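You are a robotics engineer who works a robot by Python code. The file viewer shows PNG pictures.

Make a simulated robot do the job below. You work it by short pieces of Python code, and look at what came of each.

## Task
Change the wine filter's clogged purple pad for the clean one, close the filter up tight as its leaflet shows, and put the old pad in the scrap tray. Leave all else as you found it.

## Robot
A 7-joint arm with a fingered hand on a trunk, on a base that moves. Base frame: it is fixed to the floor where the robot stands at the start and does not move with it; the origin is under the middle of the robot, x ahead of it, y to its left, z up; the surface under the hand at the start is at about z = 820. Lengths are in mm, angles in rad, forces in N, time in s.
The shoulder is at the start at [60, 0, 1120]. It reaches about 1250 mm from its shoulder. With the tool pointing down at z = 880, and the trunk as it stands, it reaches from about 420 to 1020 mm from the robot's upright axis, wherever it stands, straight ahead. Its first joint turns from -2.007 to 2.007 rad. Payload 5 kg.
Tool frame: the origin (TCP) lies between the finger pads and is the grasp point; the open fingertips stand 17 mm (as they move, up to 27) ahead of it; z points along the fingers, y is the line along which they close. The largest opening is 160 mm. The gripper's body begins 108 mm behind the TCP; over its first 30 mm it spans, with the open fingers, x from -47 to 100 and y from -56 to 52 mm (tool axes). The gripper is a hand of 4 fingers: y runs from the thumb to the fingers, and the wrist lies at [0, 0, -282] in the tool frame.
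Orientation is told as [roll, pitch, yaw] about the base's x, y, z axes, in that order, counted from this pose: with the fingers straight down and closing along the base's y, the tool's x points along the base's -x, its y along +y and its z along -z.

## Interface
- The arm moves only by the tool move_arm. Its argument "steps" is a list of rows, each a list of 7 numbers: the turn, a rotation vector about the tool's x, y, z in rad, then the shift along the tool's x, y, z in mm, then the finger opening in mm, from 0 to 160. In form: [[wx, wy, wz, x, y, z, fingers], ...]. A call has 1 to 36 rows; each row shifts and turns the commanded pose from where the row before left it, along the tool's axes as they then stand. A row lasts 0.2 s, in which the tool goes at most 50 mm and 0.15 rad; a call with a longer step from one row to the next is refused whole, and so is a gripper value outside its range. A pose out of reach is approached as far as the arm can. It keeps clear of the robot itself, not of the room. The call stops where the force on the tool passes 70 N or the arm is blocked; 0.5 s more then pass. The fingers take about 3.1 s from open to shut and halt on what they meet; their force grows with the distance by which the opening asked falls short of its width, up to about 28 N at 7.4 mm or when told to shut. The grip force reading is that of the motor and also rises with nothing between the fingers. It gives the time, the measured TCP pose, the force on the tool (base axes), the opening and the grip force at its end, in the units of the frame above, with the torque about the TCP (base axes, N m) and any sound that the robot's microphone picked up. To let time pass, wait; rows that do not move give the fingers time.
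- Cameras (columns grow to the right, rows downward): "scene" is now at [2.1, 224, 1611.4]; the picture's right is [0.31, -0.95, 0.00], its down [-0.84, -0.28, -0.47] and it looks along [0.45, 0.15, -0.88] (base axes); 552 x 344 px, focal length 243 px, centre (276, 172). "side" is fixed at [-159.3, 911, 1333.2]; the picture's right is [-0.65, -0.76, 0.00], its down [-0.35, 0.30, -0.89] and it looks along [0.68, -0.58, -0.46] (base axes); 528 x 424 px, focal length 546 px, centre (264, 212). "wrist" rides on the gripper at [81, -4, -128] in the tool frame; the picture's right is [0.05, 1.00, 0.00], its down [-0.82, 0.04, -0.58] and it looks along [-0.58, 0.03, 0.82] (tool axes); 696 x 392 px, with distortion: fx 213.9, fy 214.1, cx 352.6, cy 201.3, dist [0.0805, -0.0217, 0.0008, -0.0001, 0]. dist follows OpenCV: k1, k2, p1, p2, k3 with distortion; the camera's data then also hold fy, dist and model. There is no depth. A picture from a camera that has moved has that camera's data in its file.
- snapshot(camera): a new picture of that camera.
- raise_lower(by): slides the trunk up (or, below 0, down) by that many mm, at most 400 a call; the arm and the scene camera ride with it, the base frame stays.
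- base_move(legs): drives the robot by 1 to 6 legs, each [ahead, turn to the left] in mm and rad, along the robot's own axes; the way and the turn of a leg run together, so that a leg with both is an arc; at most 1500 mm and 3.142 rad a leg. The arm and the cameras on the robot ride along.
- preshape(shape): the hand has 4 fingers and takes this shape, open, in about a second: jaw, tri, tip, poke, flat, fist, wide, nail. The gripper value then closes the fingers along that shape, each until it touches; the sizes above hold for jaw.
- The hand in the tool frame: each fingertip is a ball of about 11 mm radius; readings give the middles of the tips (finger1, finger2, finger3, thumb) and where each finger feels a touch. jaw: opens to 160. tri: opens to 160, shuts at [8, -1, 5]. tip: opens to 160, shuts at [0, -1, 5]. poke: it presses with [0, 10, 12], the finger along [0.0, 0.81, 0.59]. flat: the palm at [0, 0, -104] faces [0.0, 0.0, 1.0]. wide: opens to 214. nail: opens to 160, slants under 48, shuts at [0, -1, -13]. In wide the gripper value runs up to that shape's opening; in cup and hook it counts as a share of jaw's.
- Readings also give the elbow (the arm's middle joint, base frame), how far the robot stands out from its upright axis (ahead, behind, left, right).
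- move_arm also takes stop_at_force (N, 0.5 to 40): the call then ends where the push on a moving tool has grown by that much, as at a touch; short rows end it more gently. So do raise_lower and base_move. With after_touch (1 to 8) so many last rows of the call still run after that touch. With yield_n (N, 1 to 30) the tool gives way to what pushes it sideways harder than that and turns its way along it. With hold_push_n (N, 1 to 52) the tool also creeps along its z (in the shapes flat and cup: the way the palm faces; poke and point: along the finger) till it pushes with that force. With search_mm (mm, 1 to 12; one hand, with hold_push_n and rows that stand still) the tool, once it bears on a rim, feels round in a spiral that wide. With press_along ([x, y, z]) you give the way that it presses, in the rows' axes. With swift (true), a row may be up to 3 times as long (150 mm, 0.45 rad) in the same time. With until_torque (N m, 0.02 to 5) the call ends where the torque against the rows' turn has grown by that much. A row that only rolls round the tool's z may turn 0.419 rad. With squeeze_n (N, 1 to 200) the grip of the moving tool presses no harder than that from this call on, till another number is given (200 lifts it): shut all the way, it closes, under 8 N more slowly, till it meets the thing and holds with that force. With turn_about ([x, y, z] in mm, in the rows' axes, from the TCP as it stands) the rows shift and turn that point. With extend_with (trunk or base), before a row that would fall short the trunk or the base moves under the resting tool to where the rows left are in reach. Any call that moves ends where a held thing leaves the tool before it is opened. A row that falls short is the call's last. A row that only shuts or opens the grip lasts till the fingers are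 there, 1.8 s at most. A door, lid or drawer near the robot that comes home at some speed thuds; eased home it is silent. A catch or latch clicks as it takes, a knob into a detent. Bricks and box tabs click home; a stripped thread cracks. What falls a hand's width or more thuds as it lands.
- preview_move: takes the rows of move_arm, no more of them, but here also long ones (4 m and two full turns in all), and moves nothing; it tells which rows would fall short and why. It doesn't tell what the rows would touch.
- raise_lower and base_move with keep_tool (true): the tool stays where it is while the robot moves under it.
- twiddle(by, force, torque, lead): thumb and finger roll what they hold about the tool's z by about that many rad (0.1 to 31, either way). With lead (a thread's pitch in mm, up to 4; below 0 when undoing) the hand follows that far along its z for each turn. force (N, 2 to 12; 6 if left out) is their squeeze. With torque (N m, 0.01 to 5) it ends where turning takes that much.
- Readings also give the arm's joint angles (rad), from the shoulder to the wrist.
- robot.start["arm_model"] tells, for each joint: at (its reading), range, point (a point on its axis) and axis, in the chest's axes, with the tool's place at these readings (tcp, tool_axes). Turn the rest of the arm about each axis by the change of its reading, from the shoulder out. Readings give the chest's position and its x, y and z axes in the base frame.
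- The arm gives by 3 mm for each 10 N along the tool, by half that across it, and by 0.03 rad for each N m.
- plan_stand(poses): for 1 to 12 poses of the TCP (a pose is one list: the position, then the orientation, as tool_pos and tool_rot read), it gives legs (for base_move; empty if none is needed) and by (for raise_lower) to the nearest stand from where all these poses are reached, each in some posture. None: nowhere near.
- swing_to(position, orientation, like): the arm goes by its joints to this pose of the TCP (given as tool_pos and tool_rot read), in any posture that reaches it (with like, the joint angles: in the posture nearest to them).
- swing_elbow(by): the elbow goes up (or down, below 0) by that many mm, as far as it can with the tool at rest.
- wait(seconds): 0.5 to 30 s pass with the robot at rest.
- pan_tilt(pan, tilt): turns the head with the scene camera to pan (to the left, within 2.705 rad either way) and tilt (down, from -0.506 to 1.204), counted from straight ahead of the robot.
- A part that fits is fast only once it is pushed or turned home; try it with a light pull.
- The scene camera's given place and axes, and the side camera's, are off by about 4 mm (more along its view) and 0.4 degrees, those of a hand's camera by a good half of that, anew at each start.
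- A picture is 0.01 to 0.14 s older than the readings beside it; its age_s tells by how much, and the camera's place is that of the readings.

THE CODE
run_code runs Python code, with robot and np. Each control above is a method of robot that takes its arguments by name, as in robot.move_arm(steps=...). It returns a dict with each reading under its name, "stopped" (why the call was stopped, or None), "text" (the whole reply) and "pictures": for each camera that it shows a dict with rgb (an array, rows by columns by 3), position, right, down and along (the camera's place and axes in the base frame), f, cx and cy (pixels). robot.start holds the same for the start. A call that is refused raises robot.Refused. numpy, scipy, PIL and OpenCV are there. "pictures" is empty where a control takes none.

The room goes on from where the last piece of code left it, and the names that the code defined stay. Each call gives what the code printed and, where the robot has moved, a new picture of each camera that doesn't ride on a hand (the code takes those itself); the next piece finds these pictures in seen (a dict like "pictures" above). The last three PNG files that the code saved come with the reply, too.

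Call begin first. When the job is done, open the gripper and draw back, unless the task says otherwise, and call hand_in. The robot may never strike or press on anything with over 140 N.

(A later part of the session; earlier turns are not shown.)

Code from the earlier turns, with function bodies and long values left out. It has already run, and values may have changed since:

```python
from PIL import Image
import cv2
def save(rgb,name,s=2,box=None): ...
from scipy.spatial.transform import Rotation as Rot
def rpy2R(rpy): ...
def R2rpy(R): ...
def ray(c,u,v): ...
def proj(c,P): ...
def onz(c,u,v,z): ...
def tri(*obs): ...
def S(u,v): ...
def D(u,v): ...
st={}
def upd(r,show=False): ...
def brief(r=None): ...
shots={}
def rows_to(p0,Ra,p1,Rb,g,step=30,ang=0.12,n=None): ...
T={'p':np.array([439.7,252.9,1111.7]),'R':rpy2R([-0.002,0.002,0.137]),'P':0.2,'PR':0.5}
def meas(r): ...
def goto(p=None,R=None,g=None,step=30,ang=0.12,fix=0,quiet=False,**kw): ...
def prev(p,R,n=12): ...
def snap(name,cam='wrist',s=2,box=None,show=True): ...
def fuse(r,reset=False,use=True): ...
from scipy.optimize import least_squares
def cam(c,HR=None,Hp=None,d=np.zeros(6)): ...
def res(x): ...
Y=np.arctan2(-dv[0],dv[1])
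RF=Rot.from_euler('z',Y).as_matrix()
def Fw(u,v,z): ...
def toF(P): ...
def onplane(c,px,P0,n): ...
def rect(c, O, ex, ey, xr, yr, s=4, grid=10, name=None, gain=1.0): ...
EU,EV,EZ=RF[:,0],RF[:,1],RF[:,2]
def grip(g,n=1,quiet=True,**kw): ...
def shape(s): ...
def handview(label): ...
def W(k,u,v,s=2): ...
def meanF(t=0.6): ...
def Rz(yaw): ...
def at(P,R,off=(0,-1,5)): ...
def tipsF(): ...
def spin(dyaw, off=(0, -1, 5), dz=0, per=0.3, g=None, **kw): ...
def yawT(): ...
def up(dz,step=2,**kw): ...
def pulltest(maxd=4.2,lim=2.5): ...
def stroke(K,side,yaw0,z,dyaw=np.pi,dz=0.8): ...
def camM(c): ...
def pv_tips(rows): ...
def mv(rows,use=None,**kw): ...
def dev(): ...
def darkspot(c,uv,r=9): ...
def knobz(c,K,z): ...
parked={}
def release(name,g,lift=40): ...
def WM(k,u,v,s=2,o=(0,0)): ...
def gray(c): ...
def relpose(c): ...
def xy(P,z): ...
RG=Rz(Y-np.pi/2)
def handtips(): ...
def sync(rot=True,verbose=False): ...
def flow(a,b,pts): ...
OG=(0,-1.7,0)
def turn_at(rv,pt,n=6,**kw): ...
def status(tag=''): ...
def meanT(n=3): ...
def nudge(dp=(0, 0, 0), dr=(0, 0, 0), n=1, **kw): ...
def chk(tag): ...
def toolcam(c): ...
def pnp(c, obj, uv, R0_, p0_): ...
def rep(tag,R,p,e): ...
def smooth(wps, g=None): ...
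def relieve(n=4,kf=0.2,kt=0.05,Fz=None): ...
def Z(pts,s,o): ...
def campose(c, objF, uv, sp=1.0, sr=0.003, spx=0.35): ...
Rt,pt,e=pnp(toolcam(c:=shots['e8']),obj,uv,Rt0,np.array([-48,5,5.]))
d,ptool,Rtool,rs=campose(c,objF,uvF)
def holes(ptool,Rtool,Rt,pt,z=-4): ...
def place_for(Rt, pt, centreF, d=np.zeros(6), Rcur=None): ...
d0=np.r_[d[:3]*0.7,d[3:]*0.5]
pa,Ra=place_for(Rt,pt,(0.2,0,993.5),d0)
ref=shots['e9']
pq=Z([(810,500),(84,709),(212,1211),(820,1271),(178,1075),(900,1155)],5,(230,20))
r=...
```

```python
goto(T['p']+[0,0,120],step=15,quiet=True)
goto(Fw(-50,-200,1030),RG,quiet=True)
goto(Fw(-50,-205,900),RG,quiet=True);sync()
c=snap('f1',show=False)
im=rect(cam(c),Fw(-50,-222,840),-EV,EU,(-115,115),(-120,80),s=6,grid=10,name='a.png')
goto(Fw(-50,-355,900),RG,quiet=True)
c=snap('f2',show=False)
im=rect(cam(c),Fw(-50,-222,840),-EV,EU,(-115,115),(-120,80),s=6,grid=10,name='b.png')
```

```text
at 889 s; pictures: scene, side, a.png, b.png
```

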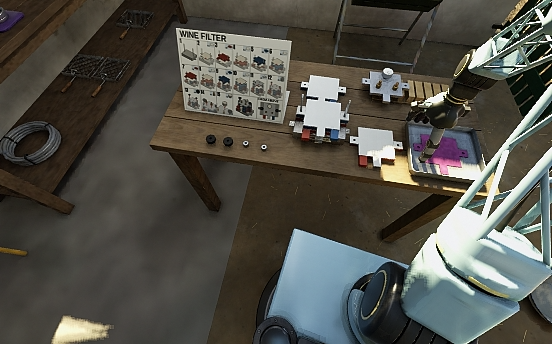

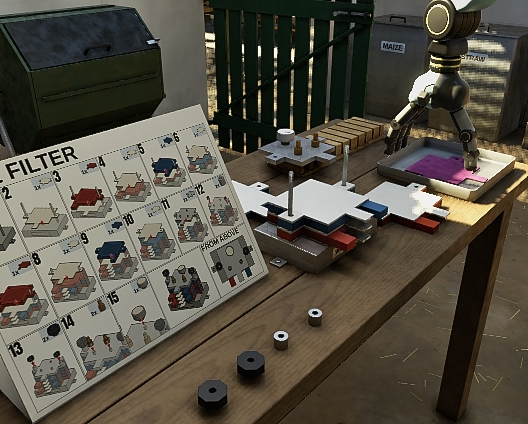

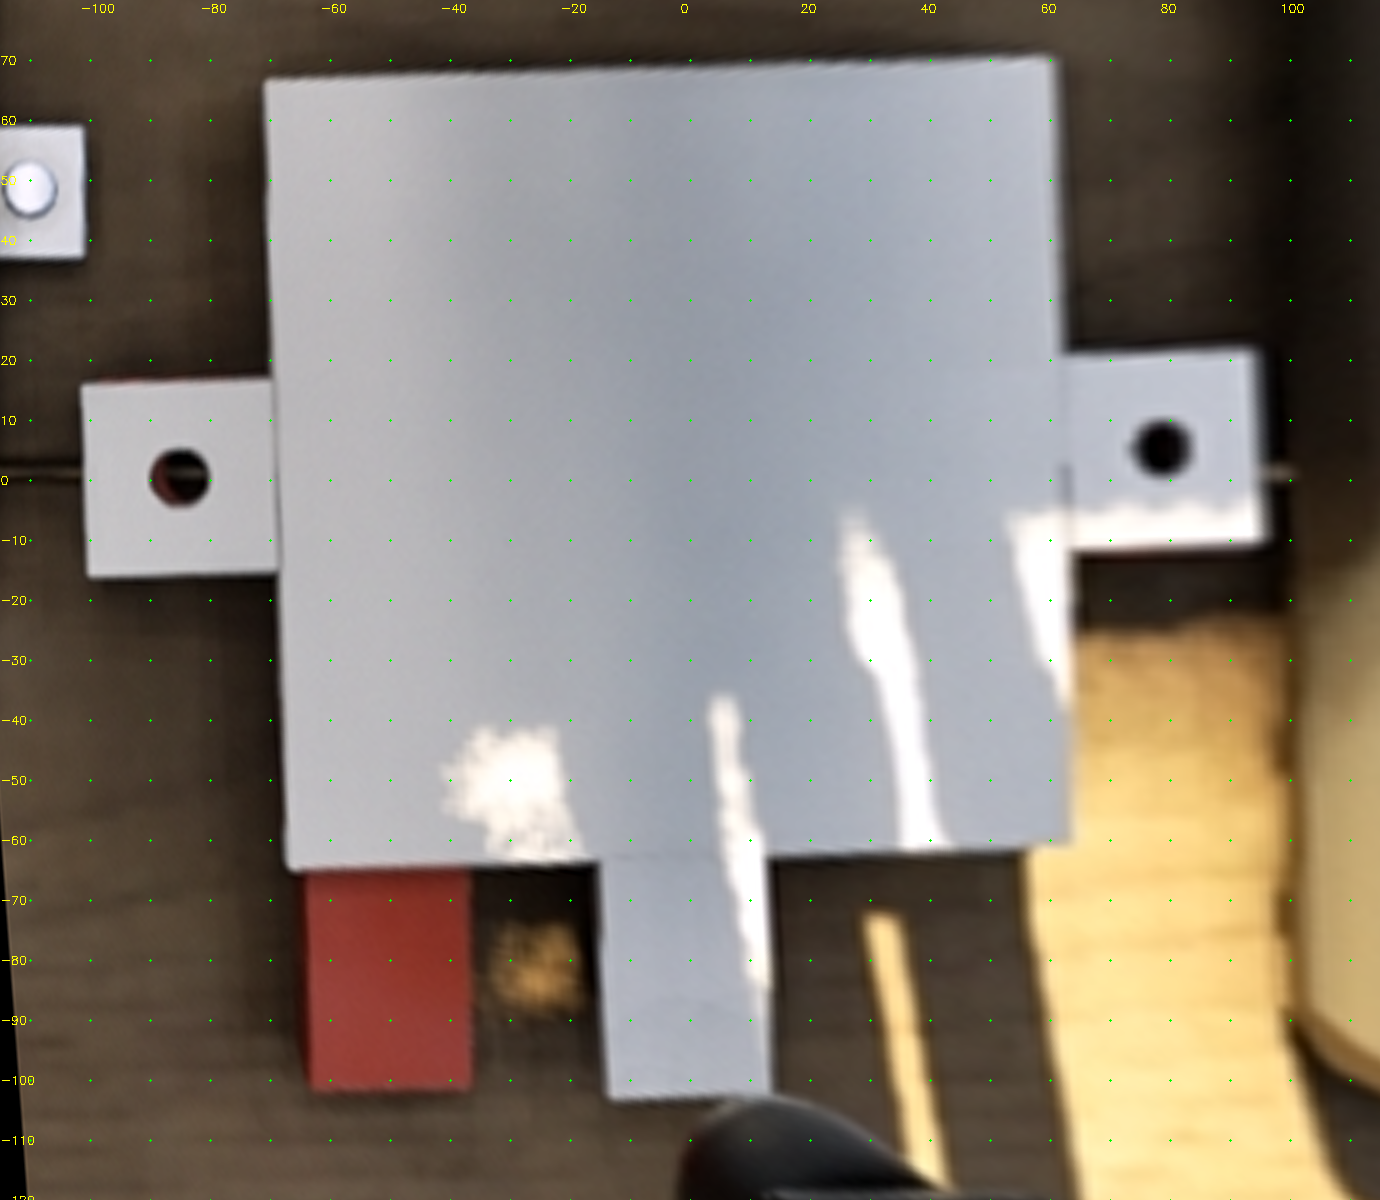

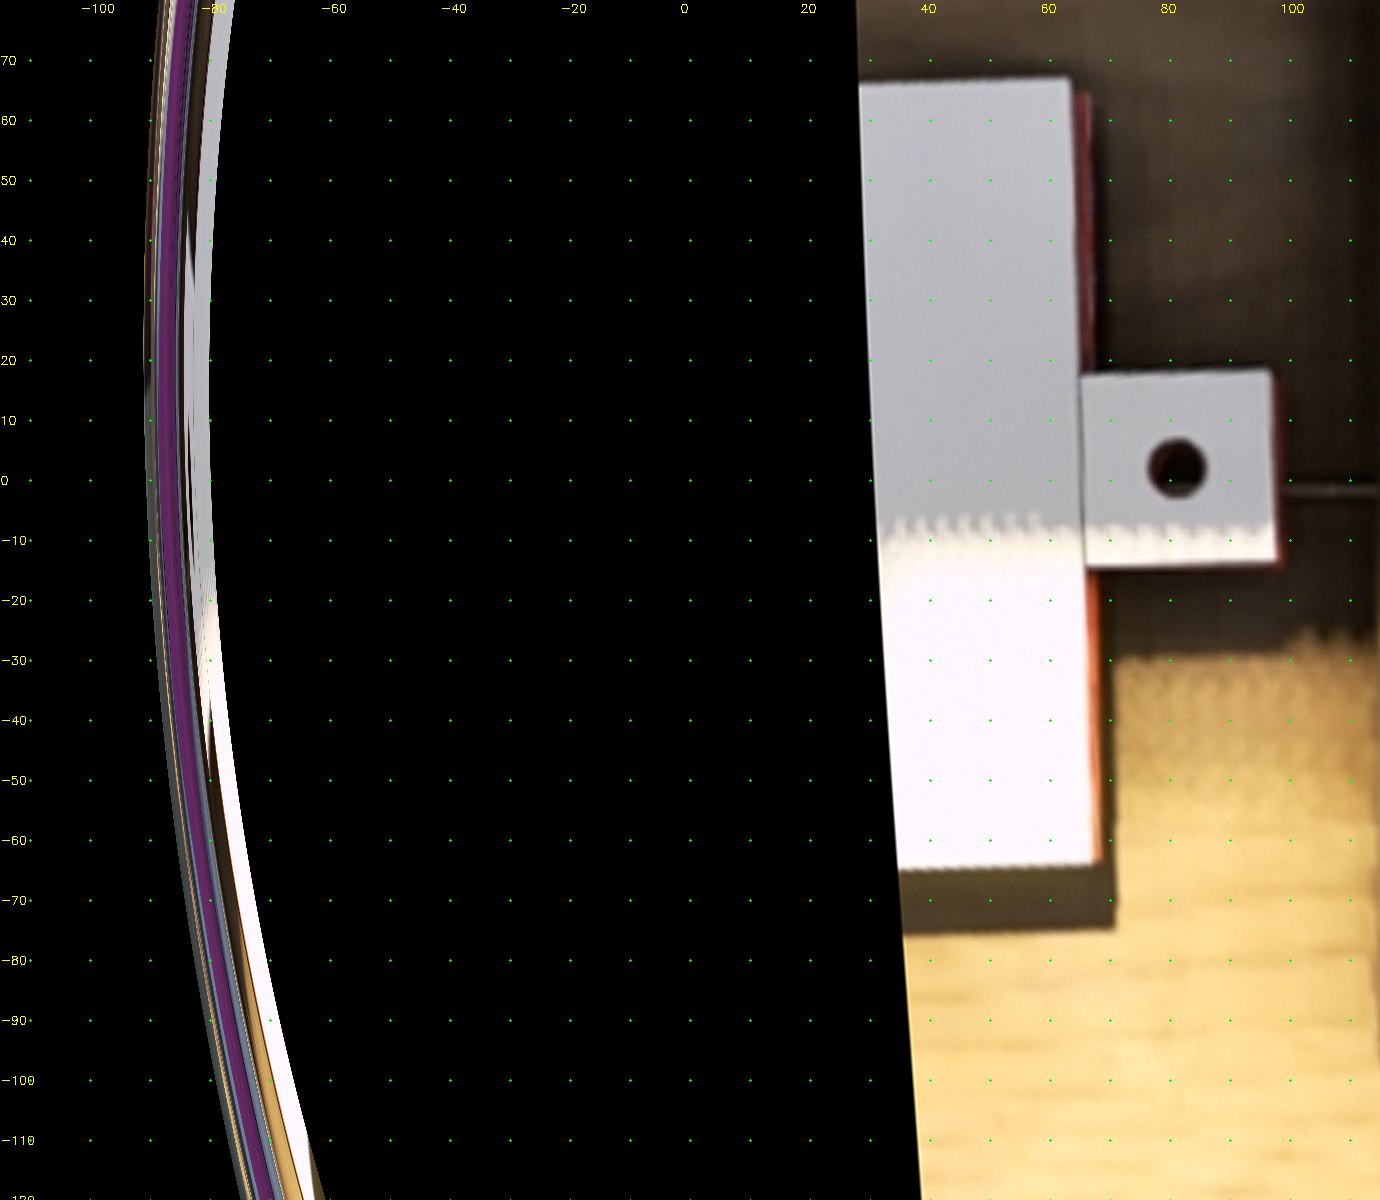

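```python
from scipy.ndimage import map_coordinates
OUT=[(-66,66),(-16,66),(-16,99),(16,99),(16,66),(66,66),(66,-66),(16,-66),(16,-99),(-16,-99),(-16,-66),(-66,-66),(-66,-14),(-106,-14),(-106,14),(-66,14)]
def outline_pts(step=3):
    P=[];N=[]
    for a,b in zip(OUT,OUT[1:]+OUT[:1]):
        a=np.array(a,float);b=np.array(b,float);L=np.linalg.norm(b-a);t=(b-a)/L
        for s in np.arange(3,L-2,step): P.append([*(a+s*t),0]);N.append([*t,0])
    return np.array(P),np.array(N)
OP,OT=outline_pts()
def edgefit(c,R,p,dof=6,rng=(8,4,2.5,2),zprior=None,name=None,bright=True):
    g=cv2.GaussianBlur(c['rgb'].astype(np.float32).min(2),(0,0),0.6)
    for rg in rng:
        Pw=OP@R.T+p;uv=proj(c,Pw);t=proj(c,Pw+OT@R.T*0.5)-uv;t/=np.linalg.norm(t,axis=1)[:,None];n=np.stack([t[:,1],-t[:,0]],1)
        outw=proj(c,Pw+np.cross([0,0,1.],OT)@R.T*0.5)-uv;n*=np.sign((n*outw).sum(1))[:,None]
        s=np.arange(-rg-1,rg+1.01,0.25);Q=uv[:,None]+n[:,None]*s[None,:,None]
        I=map_coordinates(g,[Q[...,1],Q[...,0]],order=1,mode='nearest');G=-(I[:,4:]-I[:,:-4]);sm=s[2:-2]
        k=G.argmax(1);gm=G.max(1);w=np.clip(G-0.6*gm[:,None],0,None)*(np.abs(sm[None]-sm[k][:,None])<1.3);off=(w*sm).sum(1)/(w.sum(1)+1e-9)
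        H_,W_=g.shape;ok=(gm>12)&(uv[:,0]>3)&(uv[:,0]<W_-4)&(uv[:,1]>3)&(uv[:,1]<H_-4)
        tgt=uv+n*off[:,None]
        def unpack(x):
            if dof==3: return Rot.from_rotvec(R[:,2]*x[2]).as_matrix()@R,p+R[:,0]*x[0]+R[:,1]*x[1]
            return Rot.from_rotvec(x[3:]).as_matrix()@R,p+x[:3]
        def f(x):
            R_,p_=unpack(x);return ((proj(c,OP[ok]@R_.T+p_)-tgt[ok])*n[ok]).sum(1)
        so=least_squares(f,np.zeros(dof),loss='cauchy',f_scale=max(0.3,rg/8),x_scale=[1,1,.01] if dof==3 else [1,1,1,.01,.01,.01])
        R,p=unpack(so.x)
    inl=np.abs(so.fun)<0.6
    if name:
        S_=3;im=np.array(Image.fromarray(c['rgb']).resize((696*S_,392*S_),Image.LANCZOS));uv=proj(c,OP@R.T+p)
        idx=np.where(ok)[0][inl]
        for i,(a,b) in enumerate((uv+.5)*S_): cv2.circle(im,(int(a),int(b)),1,(0,255,0) if i in idx else (255,0,0),-1)
        for v in(83,-83):
            a,b=(proj(c,R@np.array([0,v,0])+p)[0]+.5)*S_;cv2.drawMarker(im,(int(a),int(b)),(0,255,255),0,9)
        Image.fromarray(im[0:900,400:1650]).save(name)
    return R,p,(int(inl.sum()),int(ok.sum()),round(float(np.std(so.fun[inl])),2))
def RFy(a): return RF@Rot.from_rotvec([0,0,a]).as_matrix()
def showF(R,p): return toF(p),(Rot.from_matrix(RF.T@R).as_rotvec()*1000).round(1)
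for f in(cam,camM):
    R,p,q=edgefit(f(shots['f1']),RFy(0.029),Fw(-47,-219,840),dof=3);print(showF(R,p),q)
    R,p,q=edgefit(f(shots['f1']),R,p,dof=6);print(showF(R,p),q)
RS=Rz(Y+0.02+0.1)@Rot.from_rotvec([-0.012,0,0]).as_matrix()
goto(Fw(-4,-219,930),RG,quiet=True)
goto(Fw(-4,-219,900),RS,quiet=True);grip(145,1);sync(verbose=True)
goto(Fw(-4,-219,875),RS,quiet=True)
c=snap('f3')
```

```text
(array([ -47.21, -218.84,  840.  ]), array([ 0. ,  0. , 29.2])) (210, 221, 0.2)
(array([ -47.25, -218.86,  839.97]), array([ 1.7, -2.3, 29.6])) (212, 221, 0.19)
(array([ -48.67, -220.41,  840.  ]), array([ 0.,  0., 33.])) (109, 222, 0.27)
(array([ -49.38, -219.42,  842.62]), array([ 1.4, -1.1, 30.8])) (212, 221, 0.19)
sync dp [-0.1   0.69  0.48] dr [ 2.08 -0.87  1.3 ] res 0.5
at 896 s; pictures: scene, side, f3.png
```

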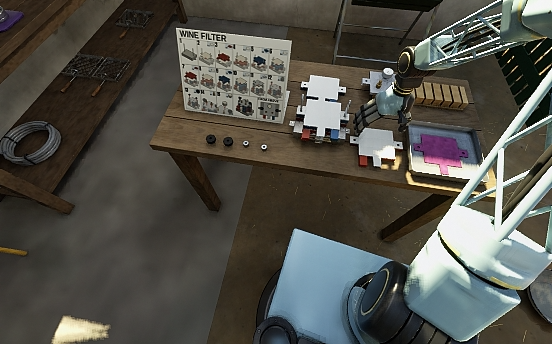

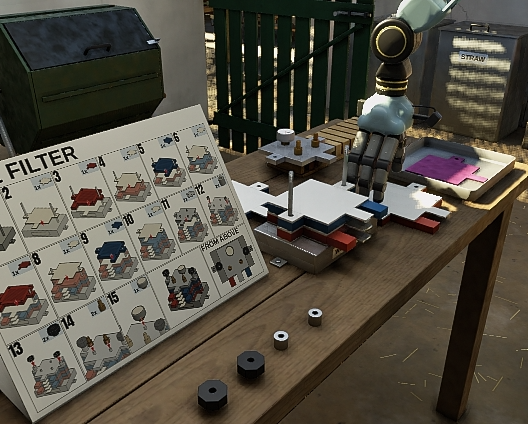

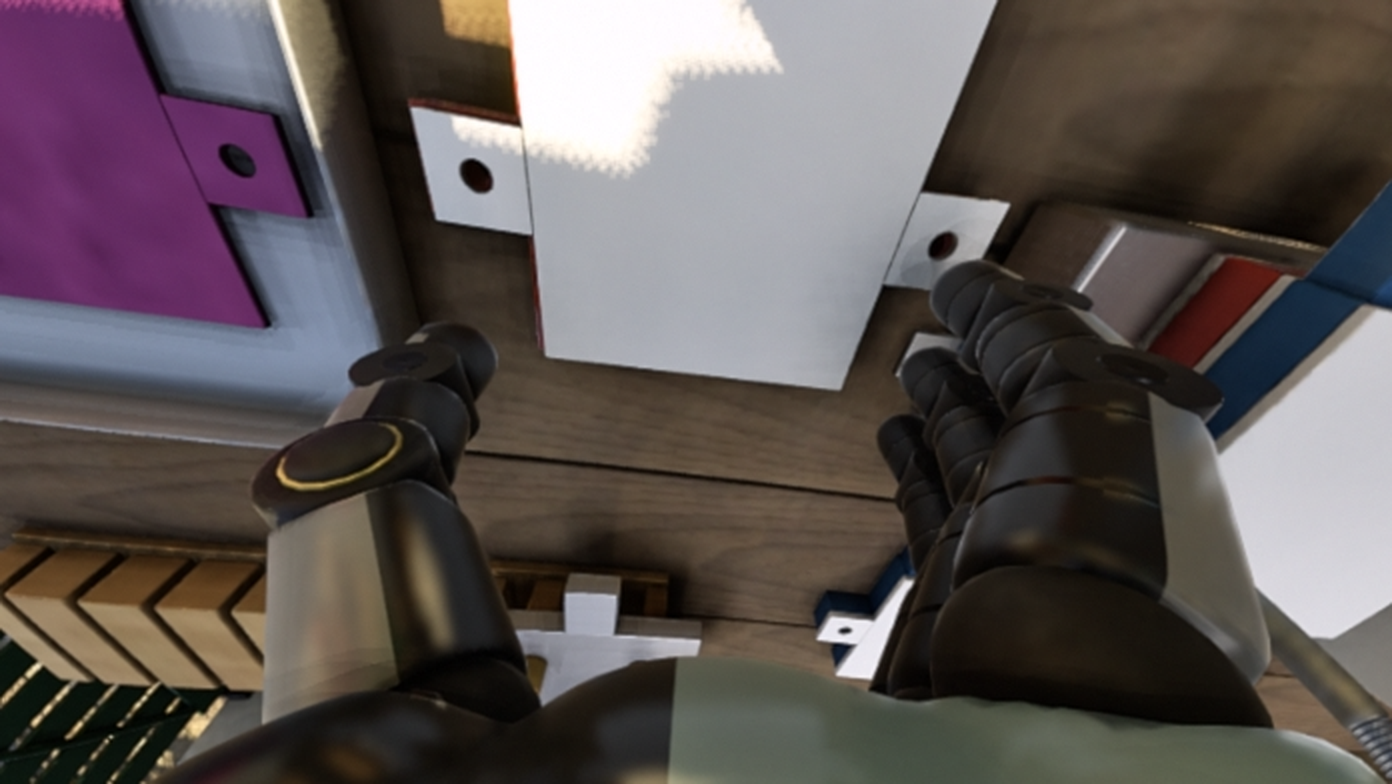

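```python
Rr,pr,q=edgefit(cam(shots['f3']),RFy(0.029),Fw(-47,-219,840),dof=6);print(showF(Rr,pr),q)
RS=Rz(Y+0.024-0.1)@Rot.from_rotvec([-0.012,0,0]).as_matrix()
Pc=pr+Rr@np.array([51.5,-1,0])
goto(at(xy(Pc,875),RS,OG),RS,quiet=True)
goto(at(xy(Pc,841.5),RS,OG),RS,step=4,stop_at_force=3)
c=snap('f4',show=False)
grip(120,4,squeeze_n=7);status('shut')
c=snap('f5',show=False)
grip(146,3)
sync();goto(T['p']+[0,0,40],step=8,quiet=True)
c=snap('f6',show=False)
save(np.vstack([shots[k]['rgb'][0:250,150:550] for k in('f4','f5')]),'a.png',2.5)
goto(Fw(-47,-345,890),RG,quiet=True);c=snap('f2',show=False)
im=rect(cam(c),Fw(-50,-222,840),-EV,EU,(20,115),(-80,80),s=6,grid=10)
goto(Fw(-47,-250,890),RG,quiet=True);c=snap('f1',show=False)
im2=rect(cam(c),Fw(-50,-222,840),-EV,EU,(-80,115),(-80,80),s=6,grid=10)
Image.fromarray(np.hstack([im2,im])).save('b.png')
```

```text
(array([ -49.81, -219.06,  841.35]), array([-0.3,  1.5, 31.9])) (131, 147, 0.13)
t 898.8 pos [487.3, 43.2, 841.1] rot [0.013, -0.002, 0.076] F [0.1, 0.1, -0.2] T [0.02, 0.02, 0.02] w 144.4 gf 0.1 stop None
    joints allow a turn about the tool's z of: [5.411, -2.269]
    est [487.45  42.94 841.52] [0.012, 0.0, 0.073]
shut F [ 0.06 -0.2  -0.14] T [-0.04, -0.04, 0.0] w 124.5 gf 6.9 z 841.2 
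   tips [[30.2, 70.5, 6.1], [-0.3, 73.1, 5.9], [-30.0, 69.2, 7.5], [-0.2, -78.5, 5.2]] 
   touch [[29.1, 61.9, 5.5], [-1.5, 65.5, 6.5], None, [1.5, -68.1, 3.1]]
at 909 s; pictures: scene, side, a.png, b.png
```

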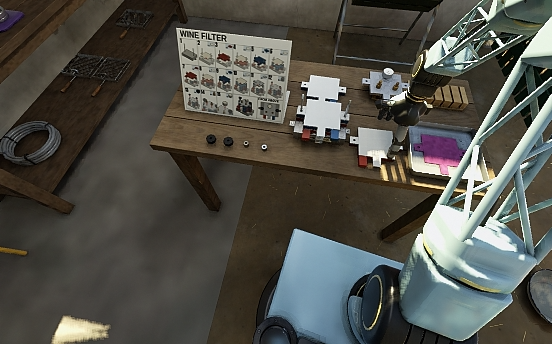

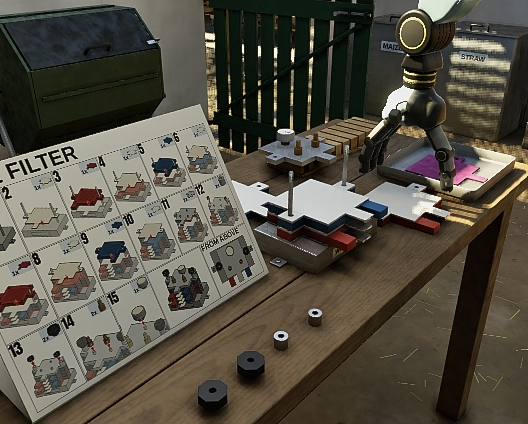

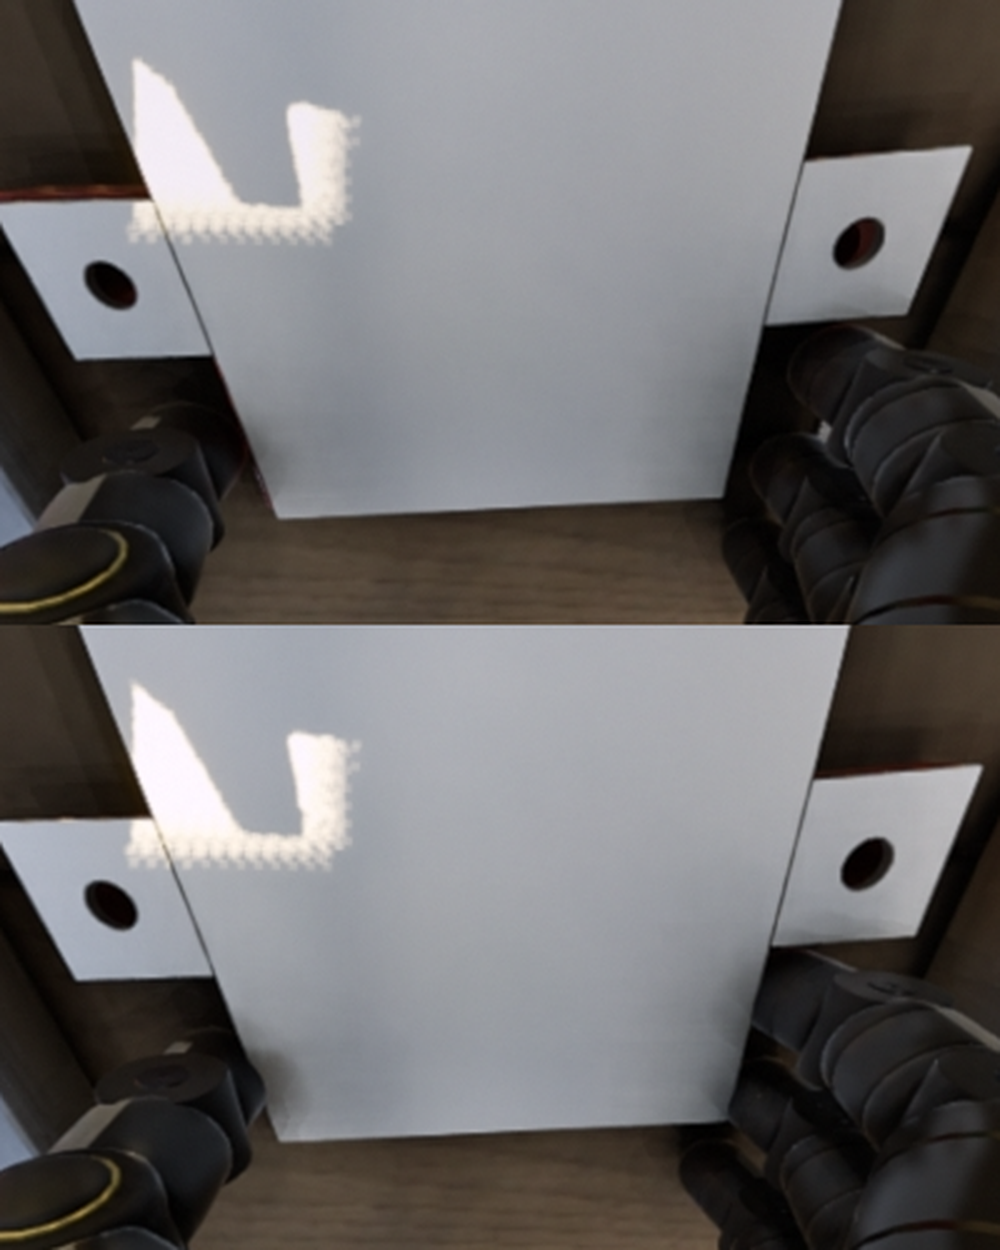

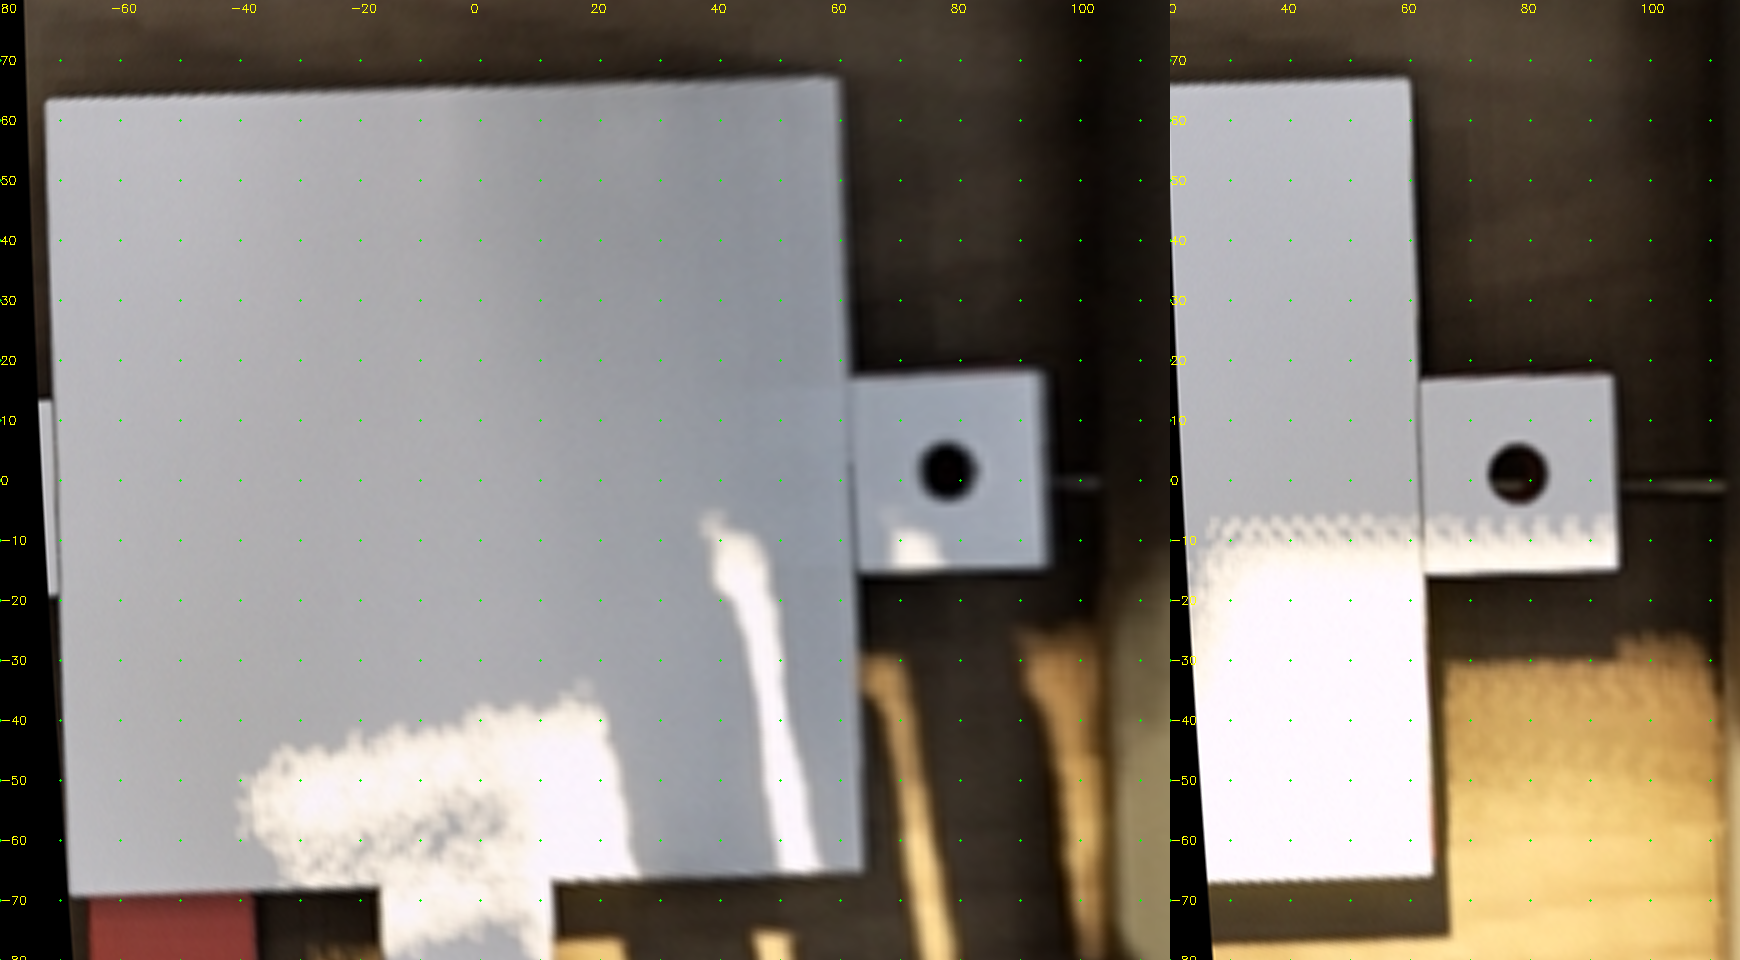

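```python
import inspect
print(list(shots.keys()))
print(parked)
snap('c0','wrist',2)
```

```text
['w1', 'w2', 'w3', 'l1', 'l2', 'l3', 'l4', 'm1', 'm2', 'm3', 'm4', 'm5', 'r1', 'r2', 'r3', 'k1', 'k2', 's2', 'k3', 'k4', 'k5', 'k6', 'k7', 'k8', 'k9', 'k10', 'k11', 'pk_kR', 'po_kR', 'pu_kR', 'pk_kL', 'po_kL', 'pu_kL', 'g1', 'g2', 'g3', 't0', 't1', 'a1', 'a2', 'a3', 'sR_on', 'pk_sR', 'po_sR', 'pu_sR', 'sL_on', 'pk_sL', 'po_sL', 'pu_sL', 'p0', 'p1', 'p2', 'p3', 'p4', 'p5', 'p6', 'p7', 'p8', 'p9', 'p10', 'p11', 'b0', 'b1', 'b2', 'blue_on', 'b3', 'b4', 'b5', 'c0', 'c1', 'c2', 'red_on', 'c3', 'c4', 'c5', 'd0', 'd1', 'd2', 'd3', 'd4', 'd5', 'e0', 'e1', 'e2', 'e3', 'e4', 'e5', 'e6', 'e7', 'e8', 'e9', 'e10', 'e11', 'e12', 'f1', 'f2', 'f3', 'f4', 'f5', 'f6']
{'kR': {'p': array([252.05, 640.44, 842.3 ]), 'R': array([[ 0.15, -0.99, -0.  ],
       [-0.99, -0.15,  0.  ],
       [ 0.  , -0.  , -1.  ]]), 'mp': array([251.3, 638.8, 842.6])}, 'kL': {'p': array([263.57, 571.96, 839.  ]), 'R': array([[ 0.15, -0.99,  0.  ],
       [-0.99, -0.15,  0.  ],
       [ 0.  ,  0.  , -1.  ]]), 'mp': array([261.1, 570.4, 837.8])}, 'sR': {'p': array([275.1 , 504.47, 839.02]), 'R': array([[ 0.15, -0.99,  0.  ],
       [-0.99, -0.15, -0.  ],
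       [-0.  ,  0.  , -1.  ]]), 'mp': array([274.6, 503.3, 838.2])}, 'sL': {'p': array([284.05, 433.66, 837.42]), 'R': array([[ 0.15, -0.99, -0.  ],
       [-0.99, -0.15, -0.  ],
       [-0.  , -0.  , -1.  ]]), 'mp': array([283.9, 433.3, 837.8])}, 'top': {'p': array([742.74,  20.68, 869.53]), 'R': array([[-0.23,  0.97,  0.02],
       [ 0.97,  0.23,  0.  ],
       [ 0.  ,  0.02, -1.  ]])}, 'blue': {'p': array([666.34, 307.09, 837.28]), 'R': array([[ 0.01,  1.  ,  0.01],
       [ 1.  , -0.01, -0.  ],
       [ 0.  ,  0.01, -1.  ]])}, 'red': {'p': array([441.55,  18.15, 837.46]), 'R': array([[-0.33,  0.94,  0.01],
       [ 0.95,  0.33,  0.  ],
       [ 0.  ,  0.01, -1.  ]])}}
at 909 s; pictures: c0.png
```

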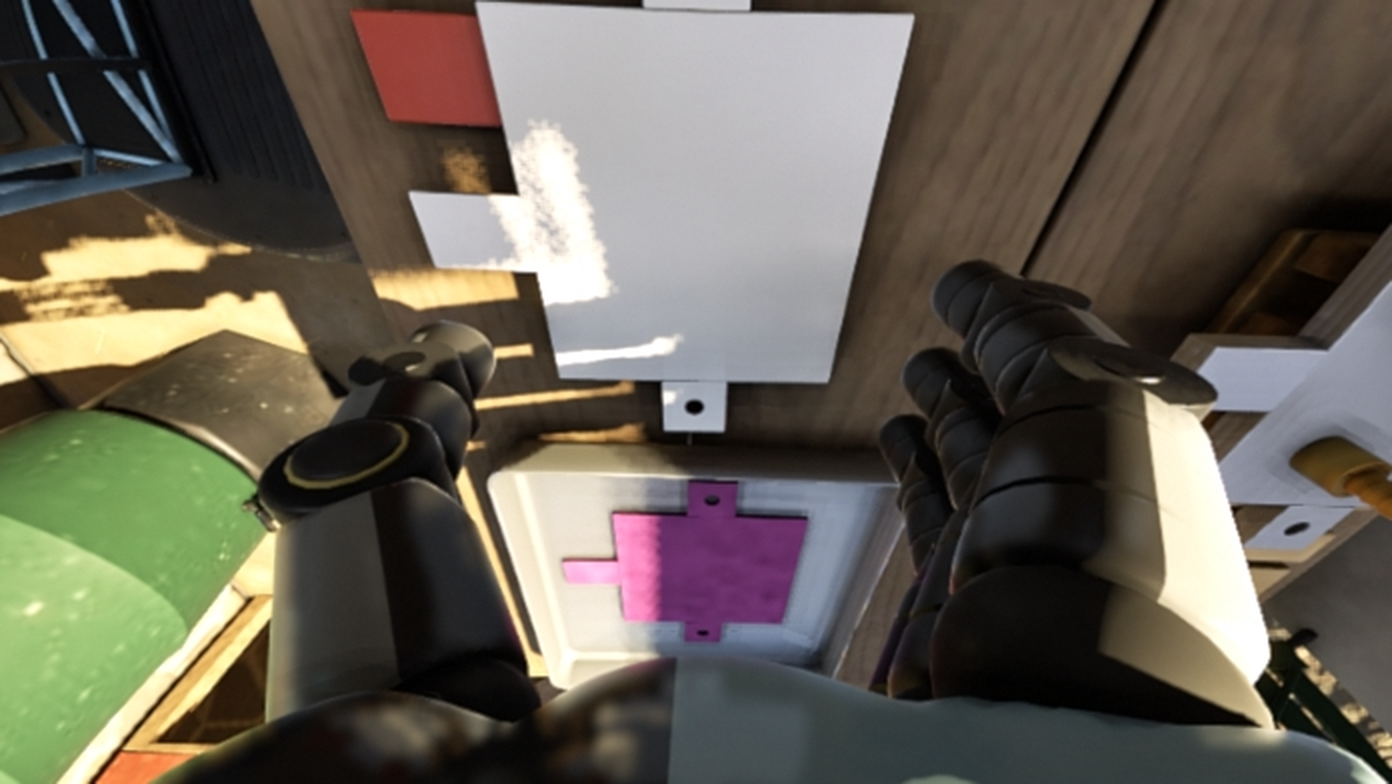

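```python
print(OP.shape, OP.min(0),OP.max(0))
```

```text
(225, 3) [-106.  -99.    0.] [66. 99.  0.]
at 909 s; pictures: none, as the robot has not moved
```

```python
c=cam(shots['c0'])
Rr,pr,q=edgefit(c,RFy(0.03),Fw(-50,-217.5,840.5),dof=3,name='ef.png');print(showF(Rr,pr),q)
Rr6,pr6,q=edgefit(c,Rr,pr,dof=6);print(showF(Rr6,pr6),q)
print(toF(T['p']),st['r']['fingertips'],st['gc'])
print(RG, globals().get('RR'),globals().get('RB'))
```

```text
(array([ -51.09, -217.5 ,  840.5 ]), array([ 0. ,  0. , 31.5])) (173, 185, 0.21)
(array([ -50.98, -217.49,  841.03]), array([ 4. ,  1.4, 29.7])) (175, 183, 0.17)
[ -47. -250.  890.] [[30.5, 84.1, 6.0], [-0.3, 84.5, 5.3], [-29.9, 84.6, 7.3], [-0.3, -85.8, 3.7]] 146
[[-0.15  0.99  0.  ]
 [ 0.99  0.15  0.  ]
 [ 0.    0.   -1.  ]] [[-0.35  0.94  0.01]
 [ 0.94  0.35  0.  ]
 [ 0.    0.01 -1.  ]] [[ 0.06  1.    0.01]
 [ 1.   -0.06 -0.  ]
 [ 0.    0.01 -1.  ]]
at 909 s; pictures: ef.png
```

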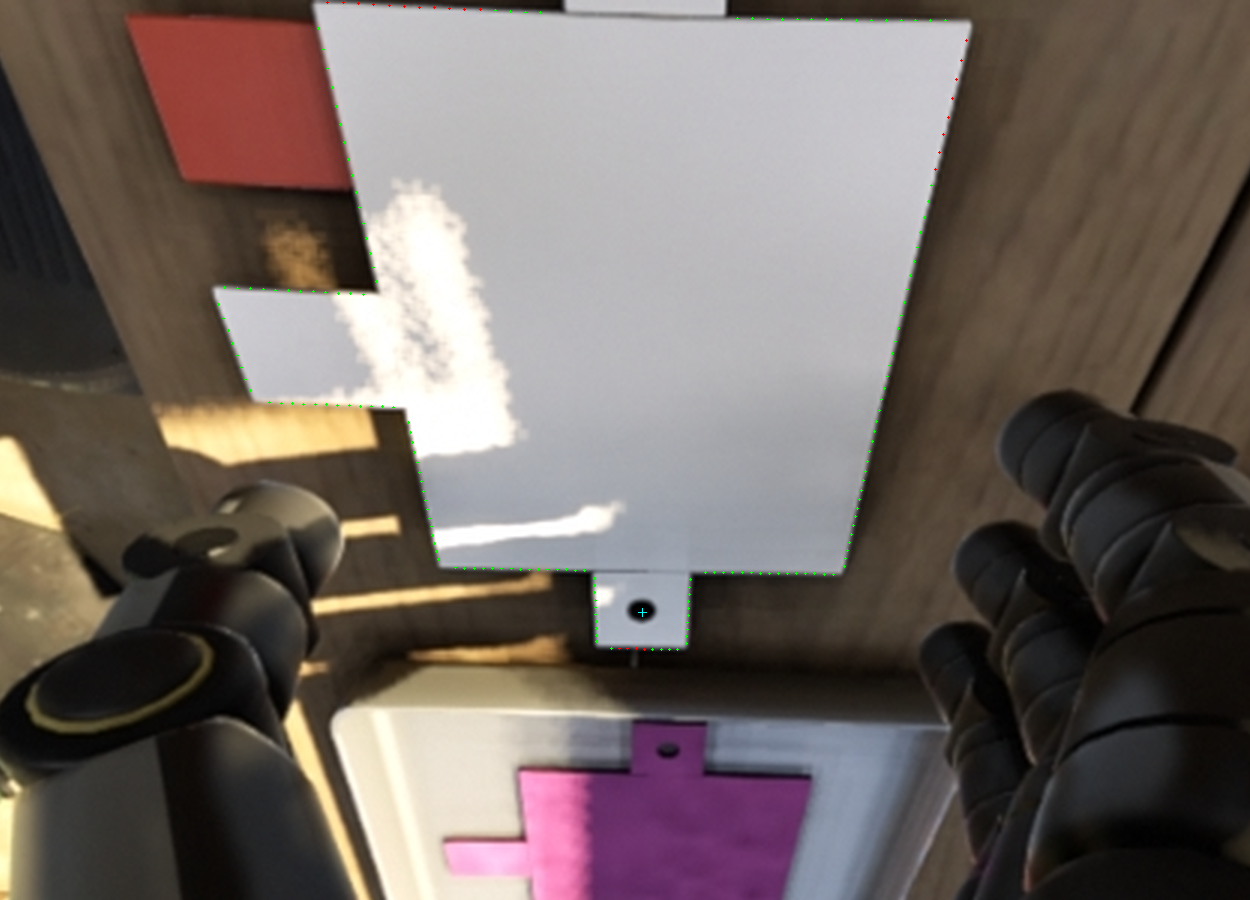

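```python
phi=np.radians(7)
Rg=Rz(Y+0.03-np.pi/2+phi)@Rot.from_rotvec([-0.012,0,0]).as_matrix()
pc=pr+Rr@np.array([1.5,-18.6,0])
goto(xy(pc,870),Rg,g=157,quiet=True);grip(157,2);sync(verbose=True)
goto(xy(pc,870),Rg,quiet=True)
r=goto(xy(pc,846),Rg,step=6,stop_at_force=3)
snap('h0');print(meanF())
```

```text
sync dp [-0.08 -0.04  0.04] dr [-1.71 -0.19 -1.23] res 0.42
t 911.6 pos [440.3, 15.5, 845.0] rot [0.009, 0.0, -1.268] F [0.4, -0.1, 0.6] T [0.03, -0.02, 0.0] w 157.4 gf 0.0 stop None
    joints allow a turn about the tool's z of: [4.189, -3.665]
    est [440.04  16.31 846.  ] [0.012, 0.0, -1.27]
[-0.34 -0.05 -0.02]
at 912 s; pictures: scene, side, h0.png
```

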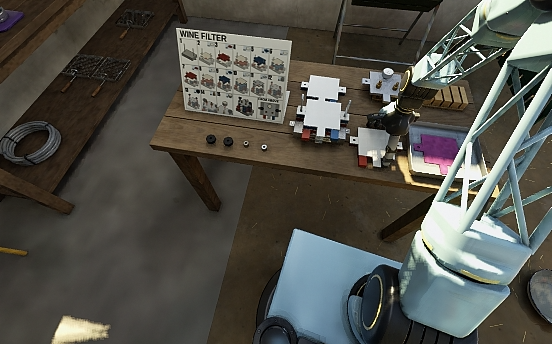

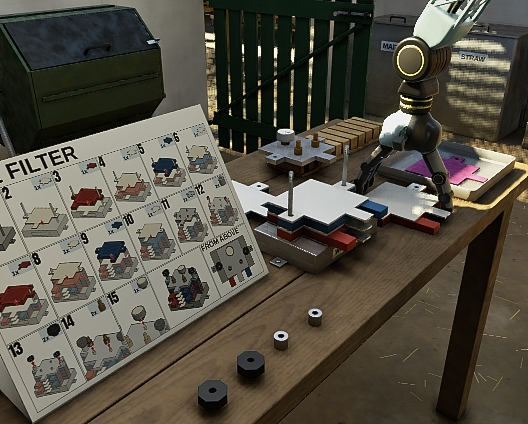

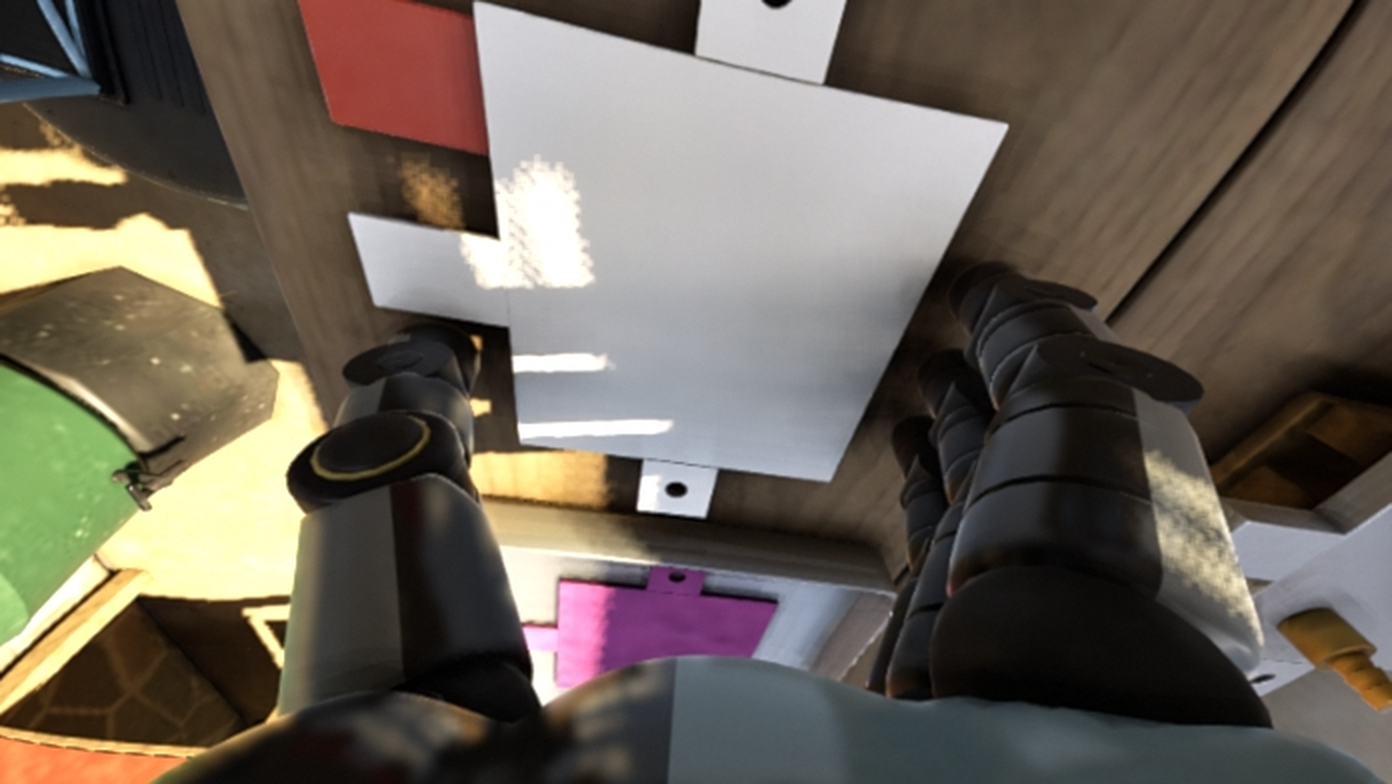

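```python
def inhand(name,Rw,pw,out=None,dof=6):
    c=shots[name];Rt=c['TR'].T@Rw;pt=c['TR'].T@(pw-c['Tp'])
    Rt,pt,q=edgefit(toolcam(c),Rt,pt,dof=dof,name=out)
    tips=np.array(st['r']['fingertips'])
    print(name,'q',q,'pt',pt.round(2),'world',showF(c['TR']@Rt,c['Tp']+c['TR']@pt),'\n  tips in part',((tips-pt)@Rt).round(1).tolist())
    return Rt,pt
Rt,pt=inhand('h0',Rr,pr)
r=goto(xy(pc,838.3),Rg,step=2,stop_at_force=2.5);print(meanF())
snap('h1',show=False);Rt,pt=inhand('h1',Rr,pr,'ef.png')
```

```text
h0 q (196, 200, 0.16) pt [18.57  2.2   4.4 ] world (array([ -49.6 , -217.35,  841.63]), array([ 1.8, -2.6, 24.7])) 
  tips in part [[84.6, 22.5, -0.9], [88.9, -7.4, -0.7], [91.8, -37.2, -1.4], [-89.6, -29.6, -0.8]]
t 913.3 pos [439.0, 16.0, 837.4] rot [0.009, 0.0, -1.268] F [0.0, 0.1, 0.2] T [-0.03, 0.05, 0.0] w 157.4 gf 0.2 stop None
    joints allow a turn about the tool's z of: [4.189, -3.665]
    est [440.04  16.31 838.3 ] [0.012, 0.0, -1.27]
[ 0.14 -0.36 -0.07]
h1 q (192, 199, 0.16) pt [18.19  2.85 -3.58] world (array([ -48.99, -217.64,  841.91]), array([ 2.3, -2.3, 24.9])) 
  tips in part [[84.0, 22.7, -8.9], [88.3, -7.2, -8.6], [91.2, -36.9, -9.4], [-92.0, -29.6, -8.0]]
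at 914 s; pictures: scene, side, ef.png
```

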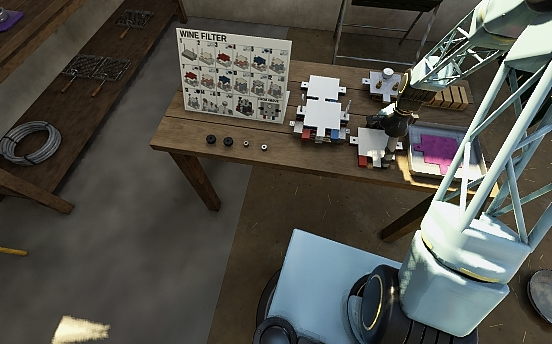

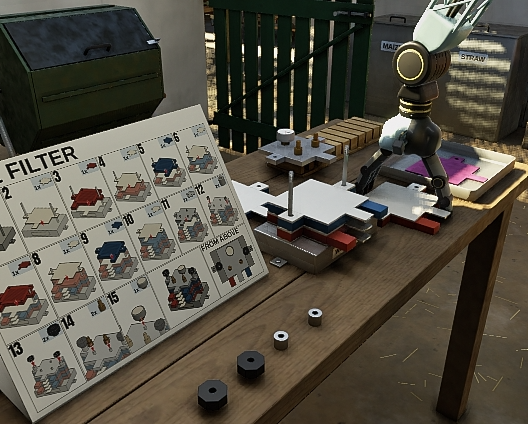

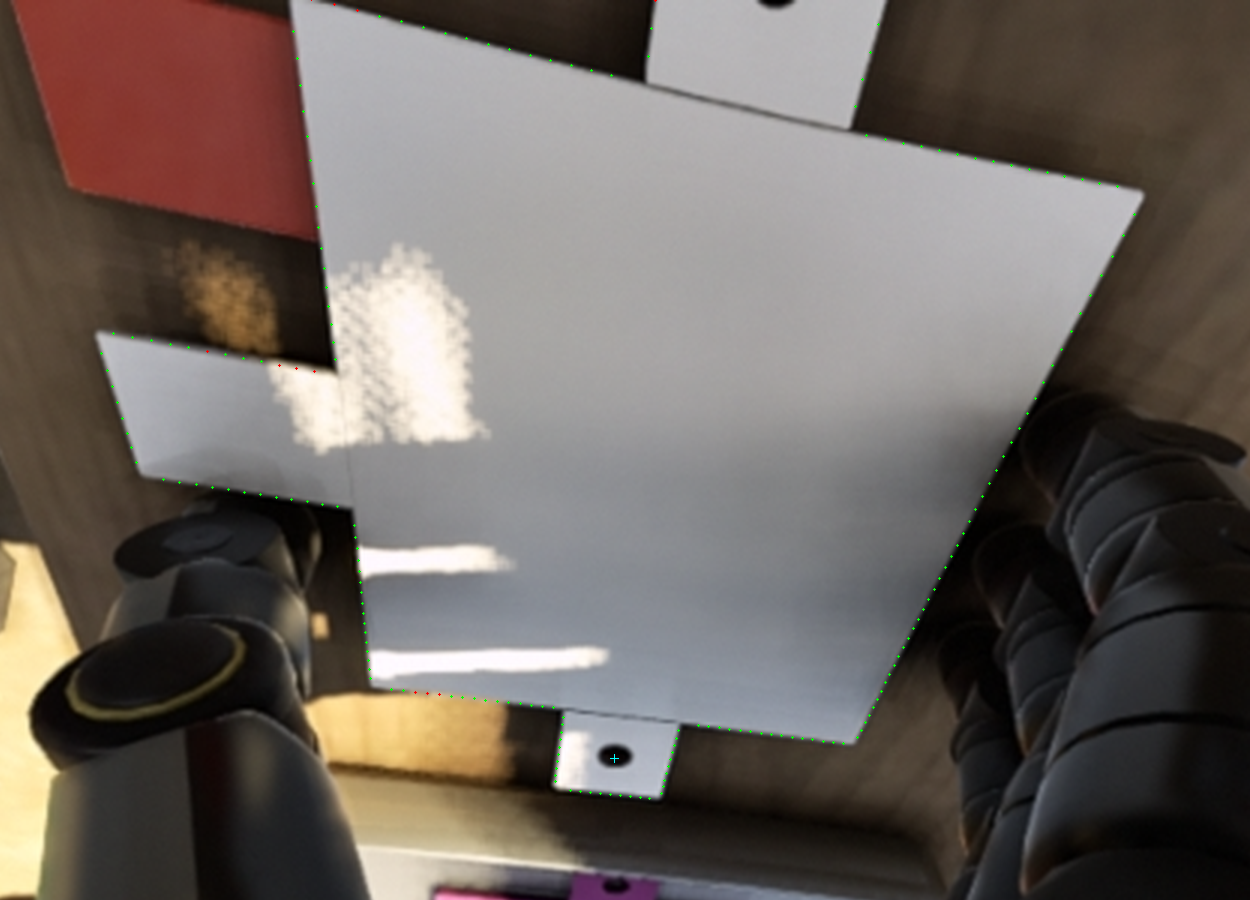

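```python
nudge(Rr@np.array([2,0,0]))
grip(140,2,squeeze_n=10)
grip(115,4,squeeze_n=10);status('gripped')
snap('h2',show=False);Rt,pt=inhand('h2',Rr,pr)
up(10,step=2);status('lifted')
snap('h3');Rt,pt=inhand('h3',Rr,pr+[0,0,10],'ef.png')
```

```text
gripped F [0.81 0.43 0.51] T [-0.04, 0.06, -0.01] w 127.6 gf 9.1 z 838.9 
   tips [[30.2, 76.9, 5.8], [0.5, 73.5, 7.7], [-30.2, 70.0, 7.2], [-0.2, -79.0, 4.1]] 
   touch [[31.0, 68.4, 5.3], [0.1, 65.0, 6.1], [-29.1, 60.9, 5.4], [-1.0, -69.8, 3.1]]
h2 q (186, 197, 0.18) pt [19.18  0.88 -2.88] world (array([ -49.08, -216.89,  841.19]), array([ 2.9, -6.9, 40.9])) 
  tips in part [[74.4, 19.4, -8.3], [74.3, -10.5, -10.2], [74.2, -41.4, -9.7], [-77.2, -28.1, -7.3]]
lifted F [ 0.01 -0.05 -2.25] T [-0.04, -0.04, 0.04] w 127.3 gf 10.1 z 848.1 
   tips [[30.2, 76.9, 5.8], [0.5, 73.5, 7.7], [-30.2, 70.0, 7.2], [-0.2, -79.0, 4.1]] 
   touch [[31.4, 68.8, 4.9], [0.8, 63.9, 5.8], [-28.8, 61.0, 6.1], [-1.1, -68.2, 3.4]]
h3 q (187, 197, 0.2) pt [19.16  0.72 -2.55] world (array([ -49.24, -216.94,  850.86]), array([ -6.9, -10.8,  42.9])) 
  tips in part [[74.5, 19.3, -8.1], [74.4, -10.5, -10.2], [74.3, -41.4, -10.0], [-77.1, -27.9, -7.0]]
at 920 s; pictures: scene, side, h3.png, ef.png
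```

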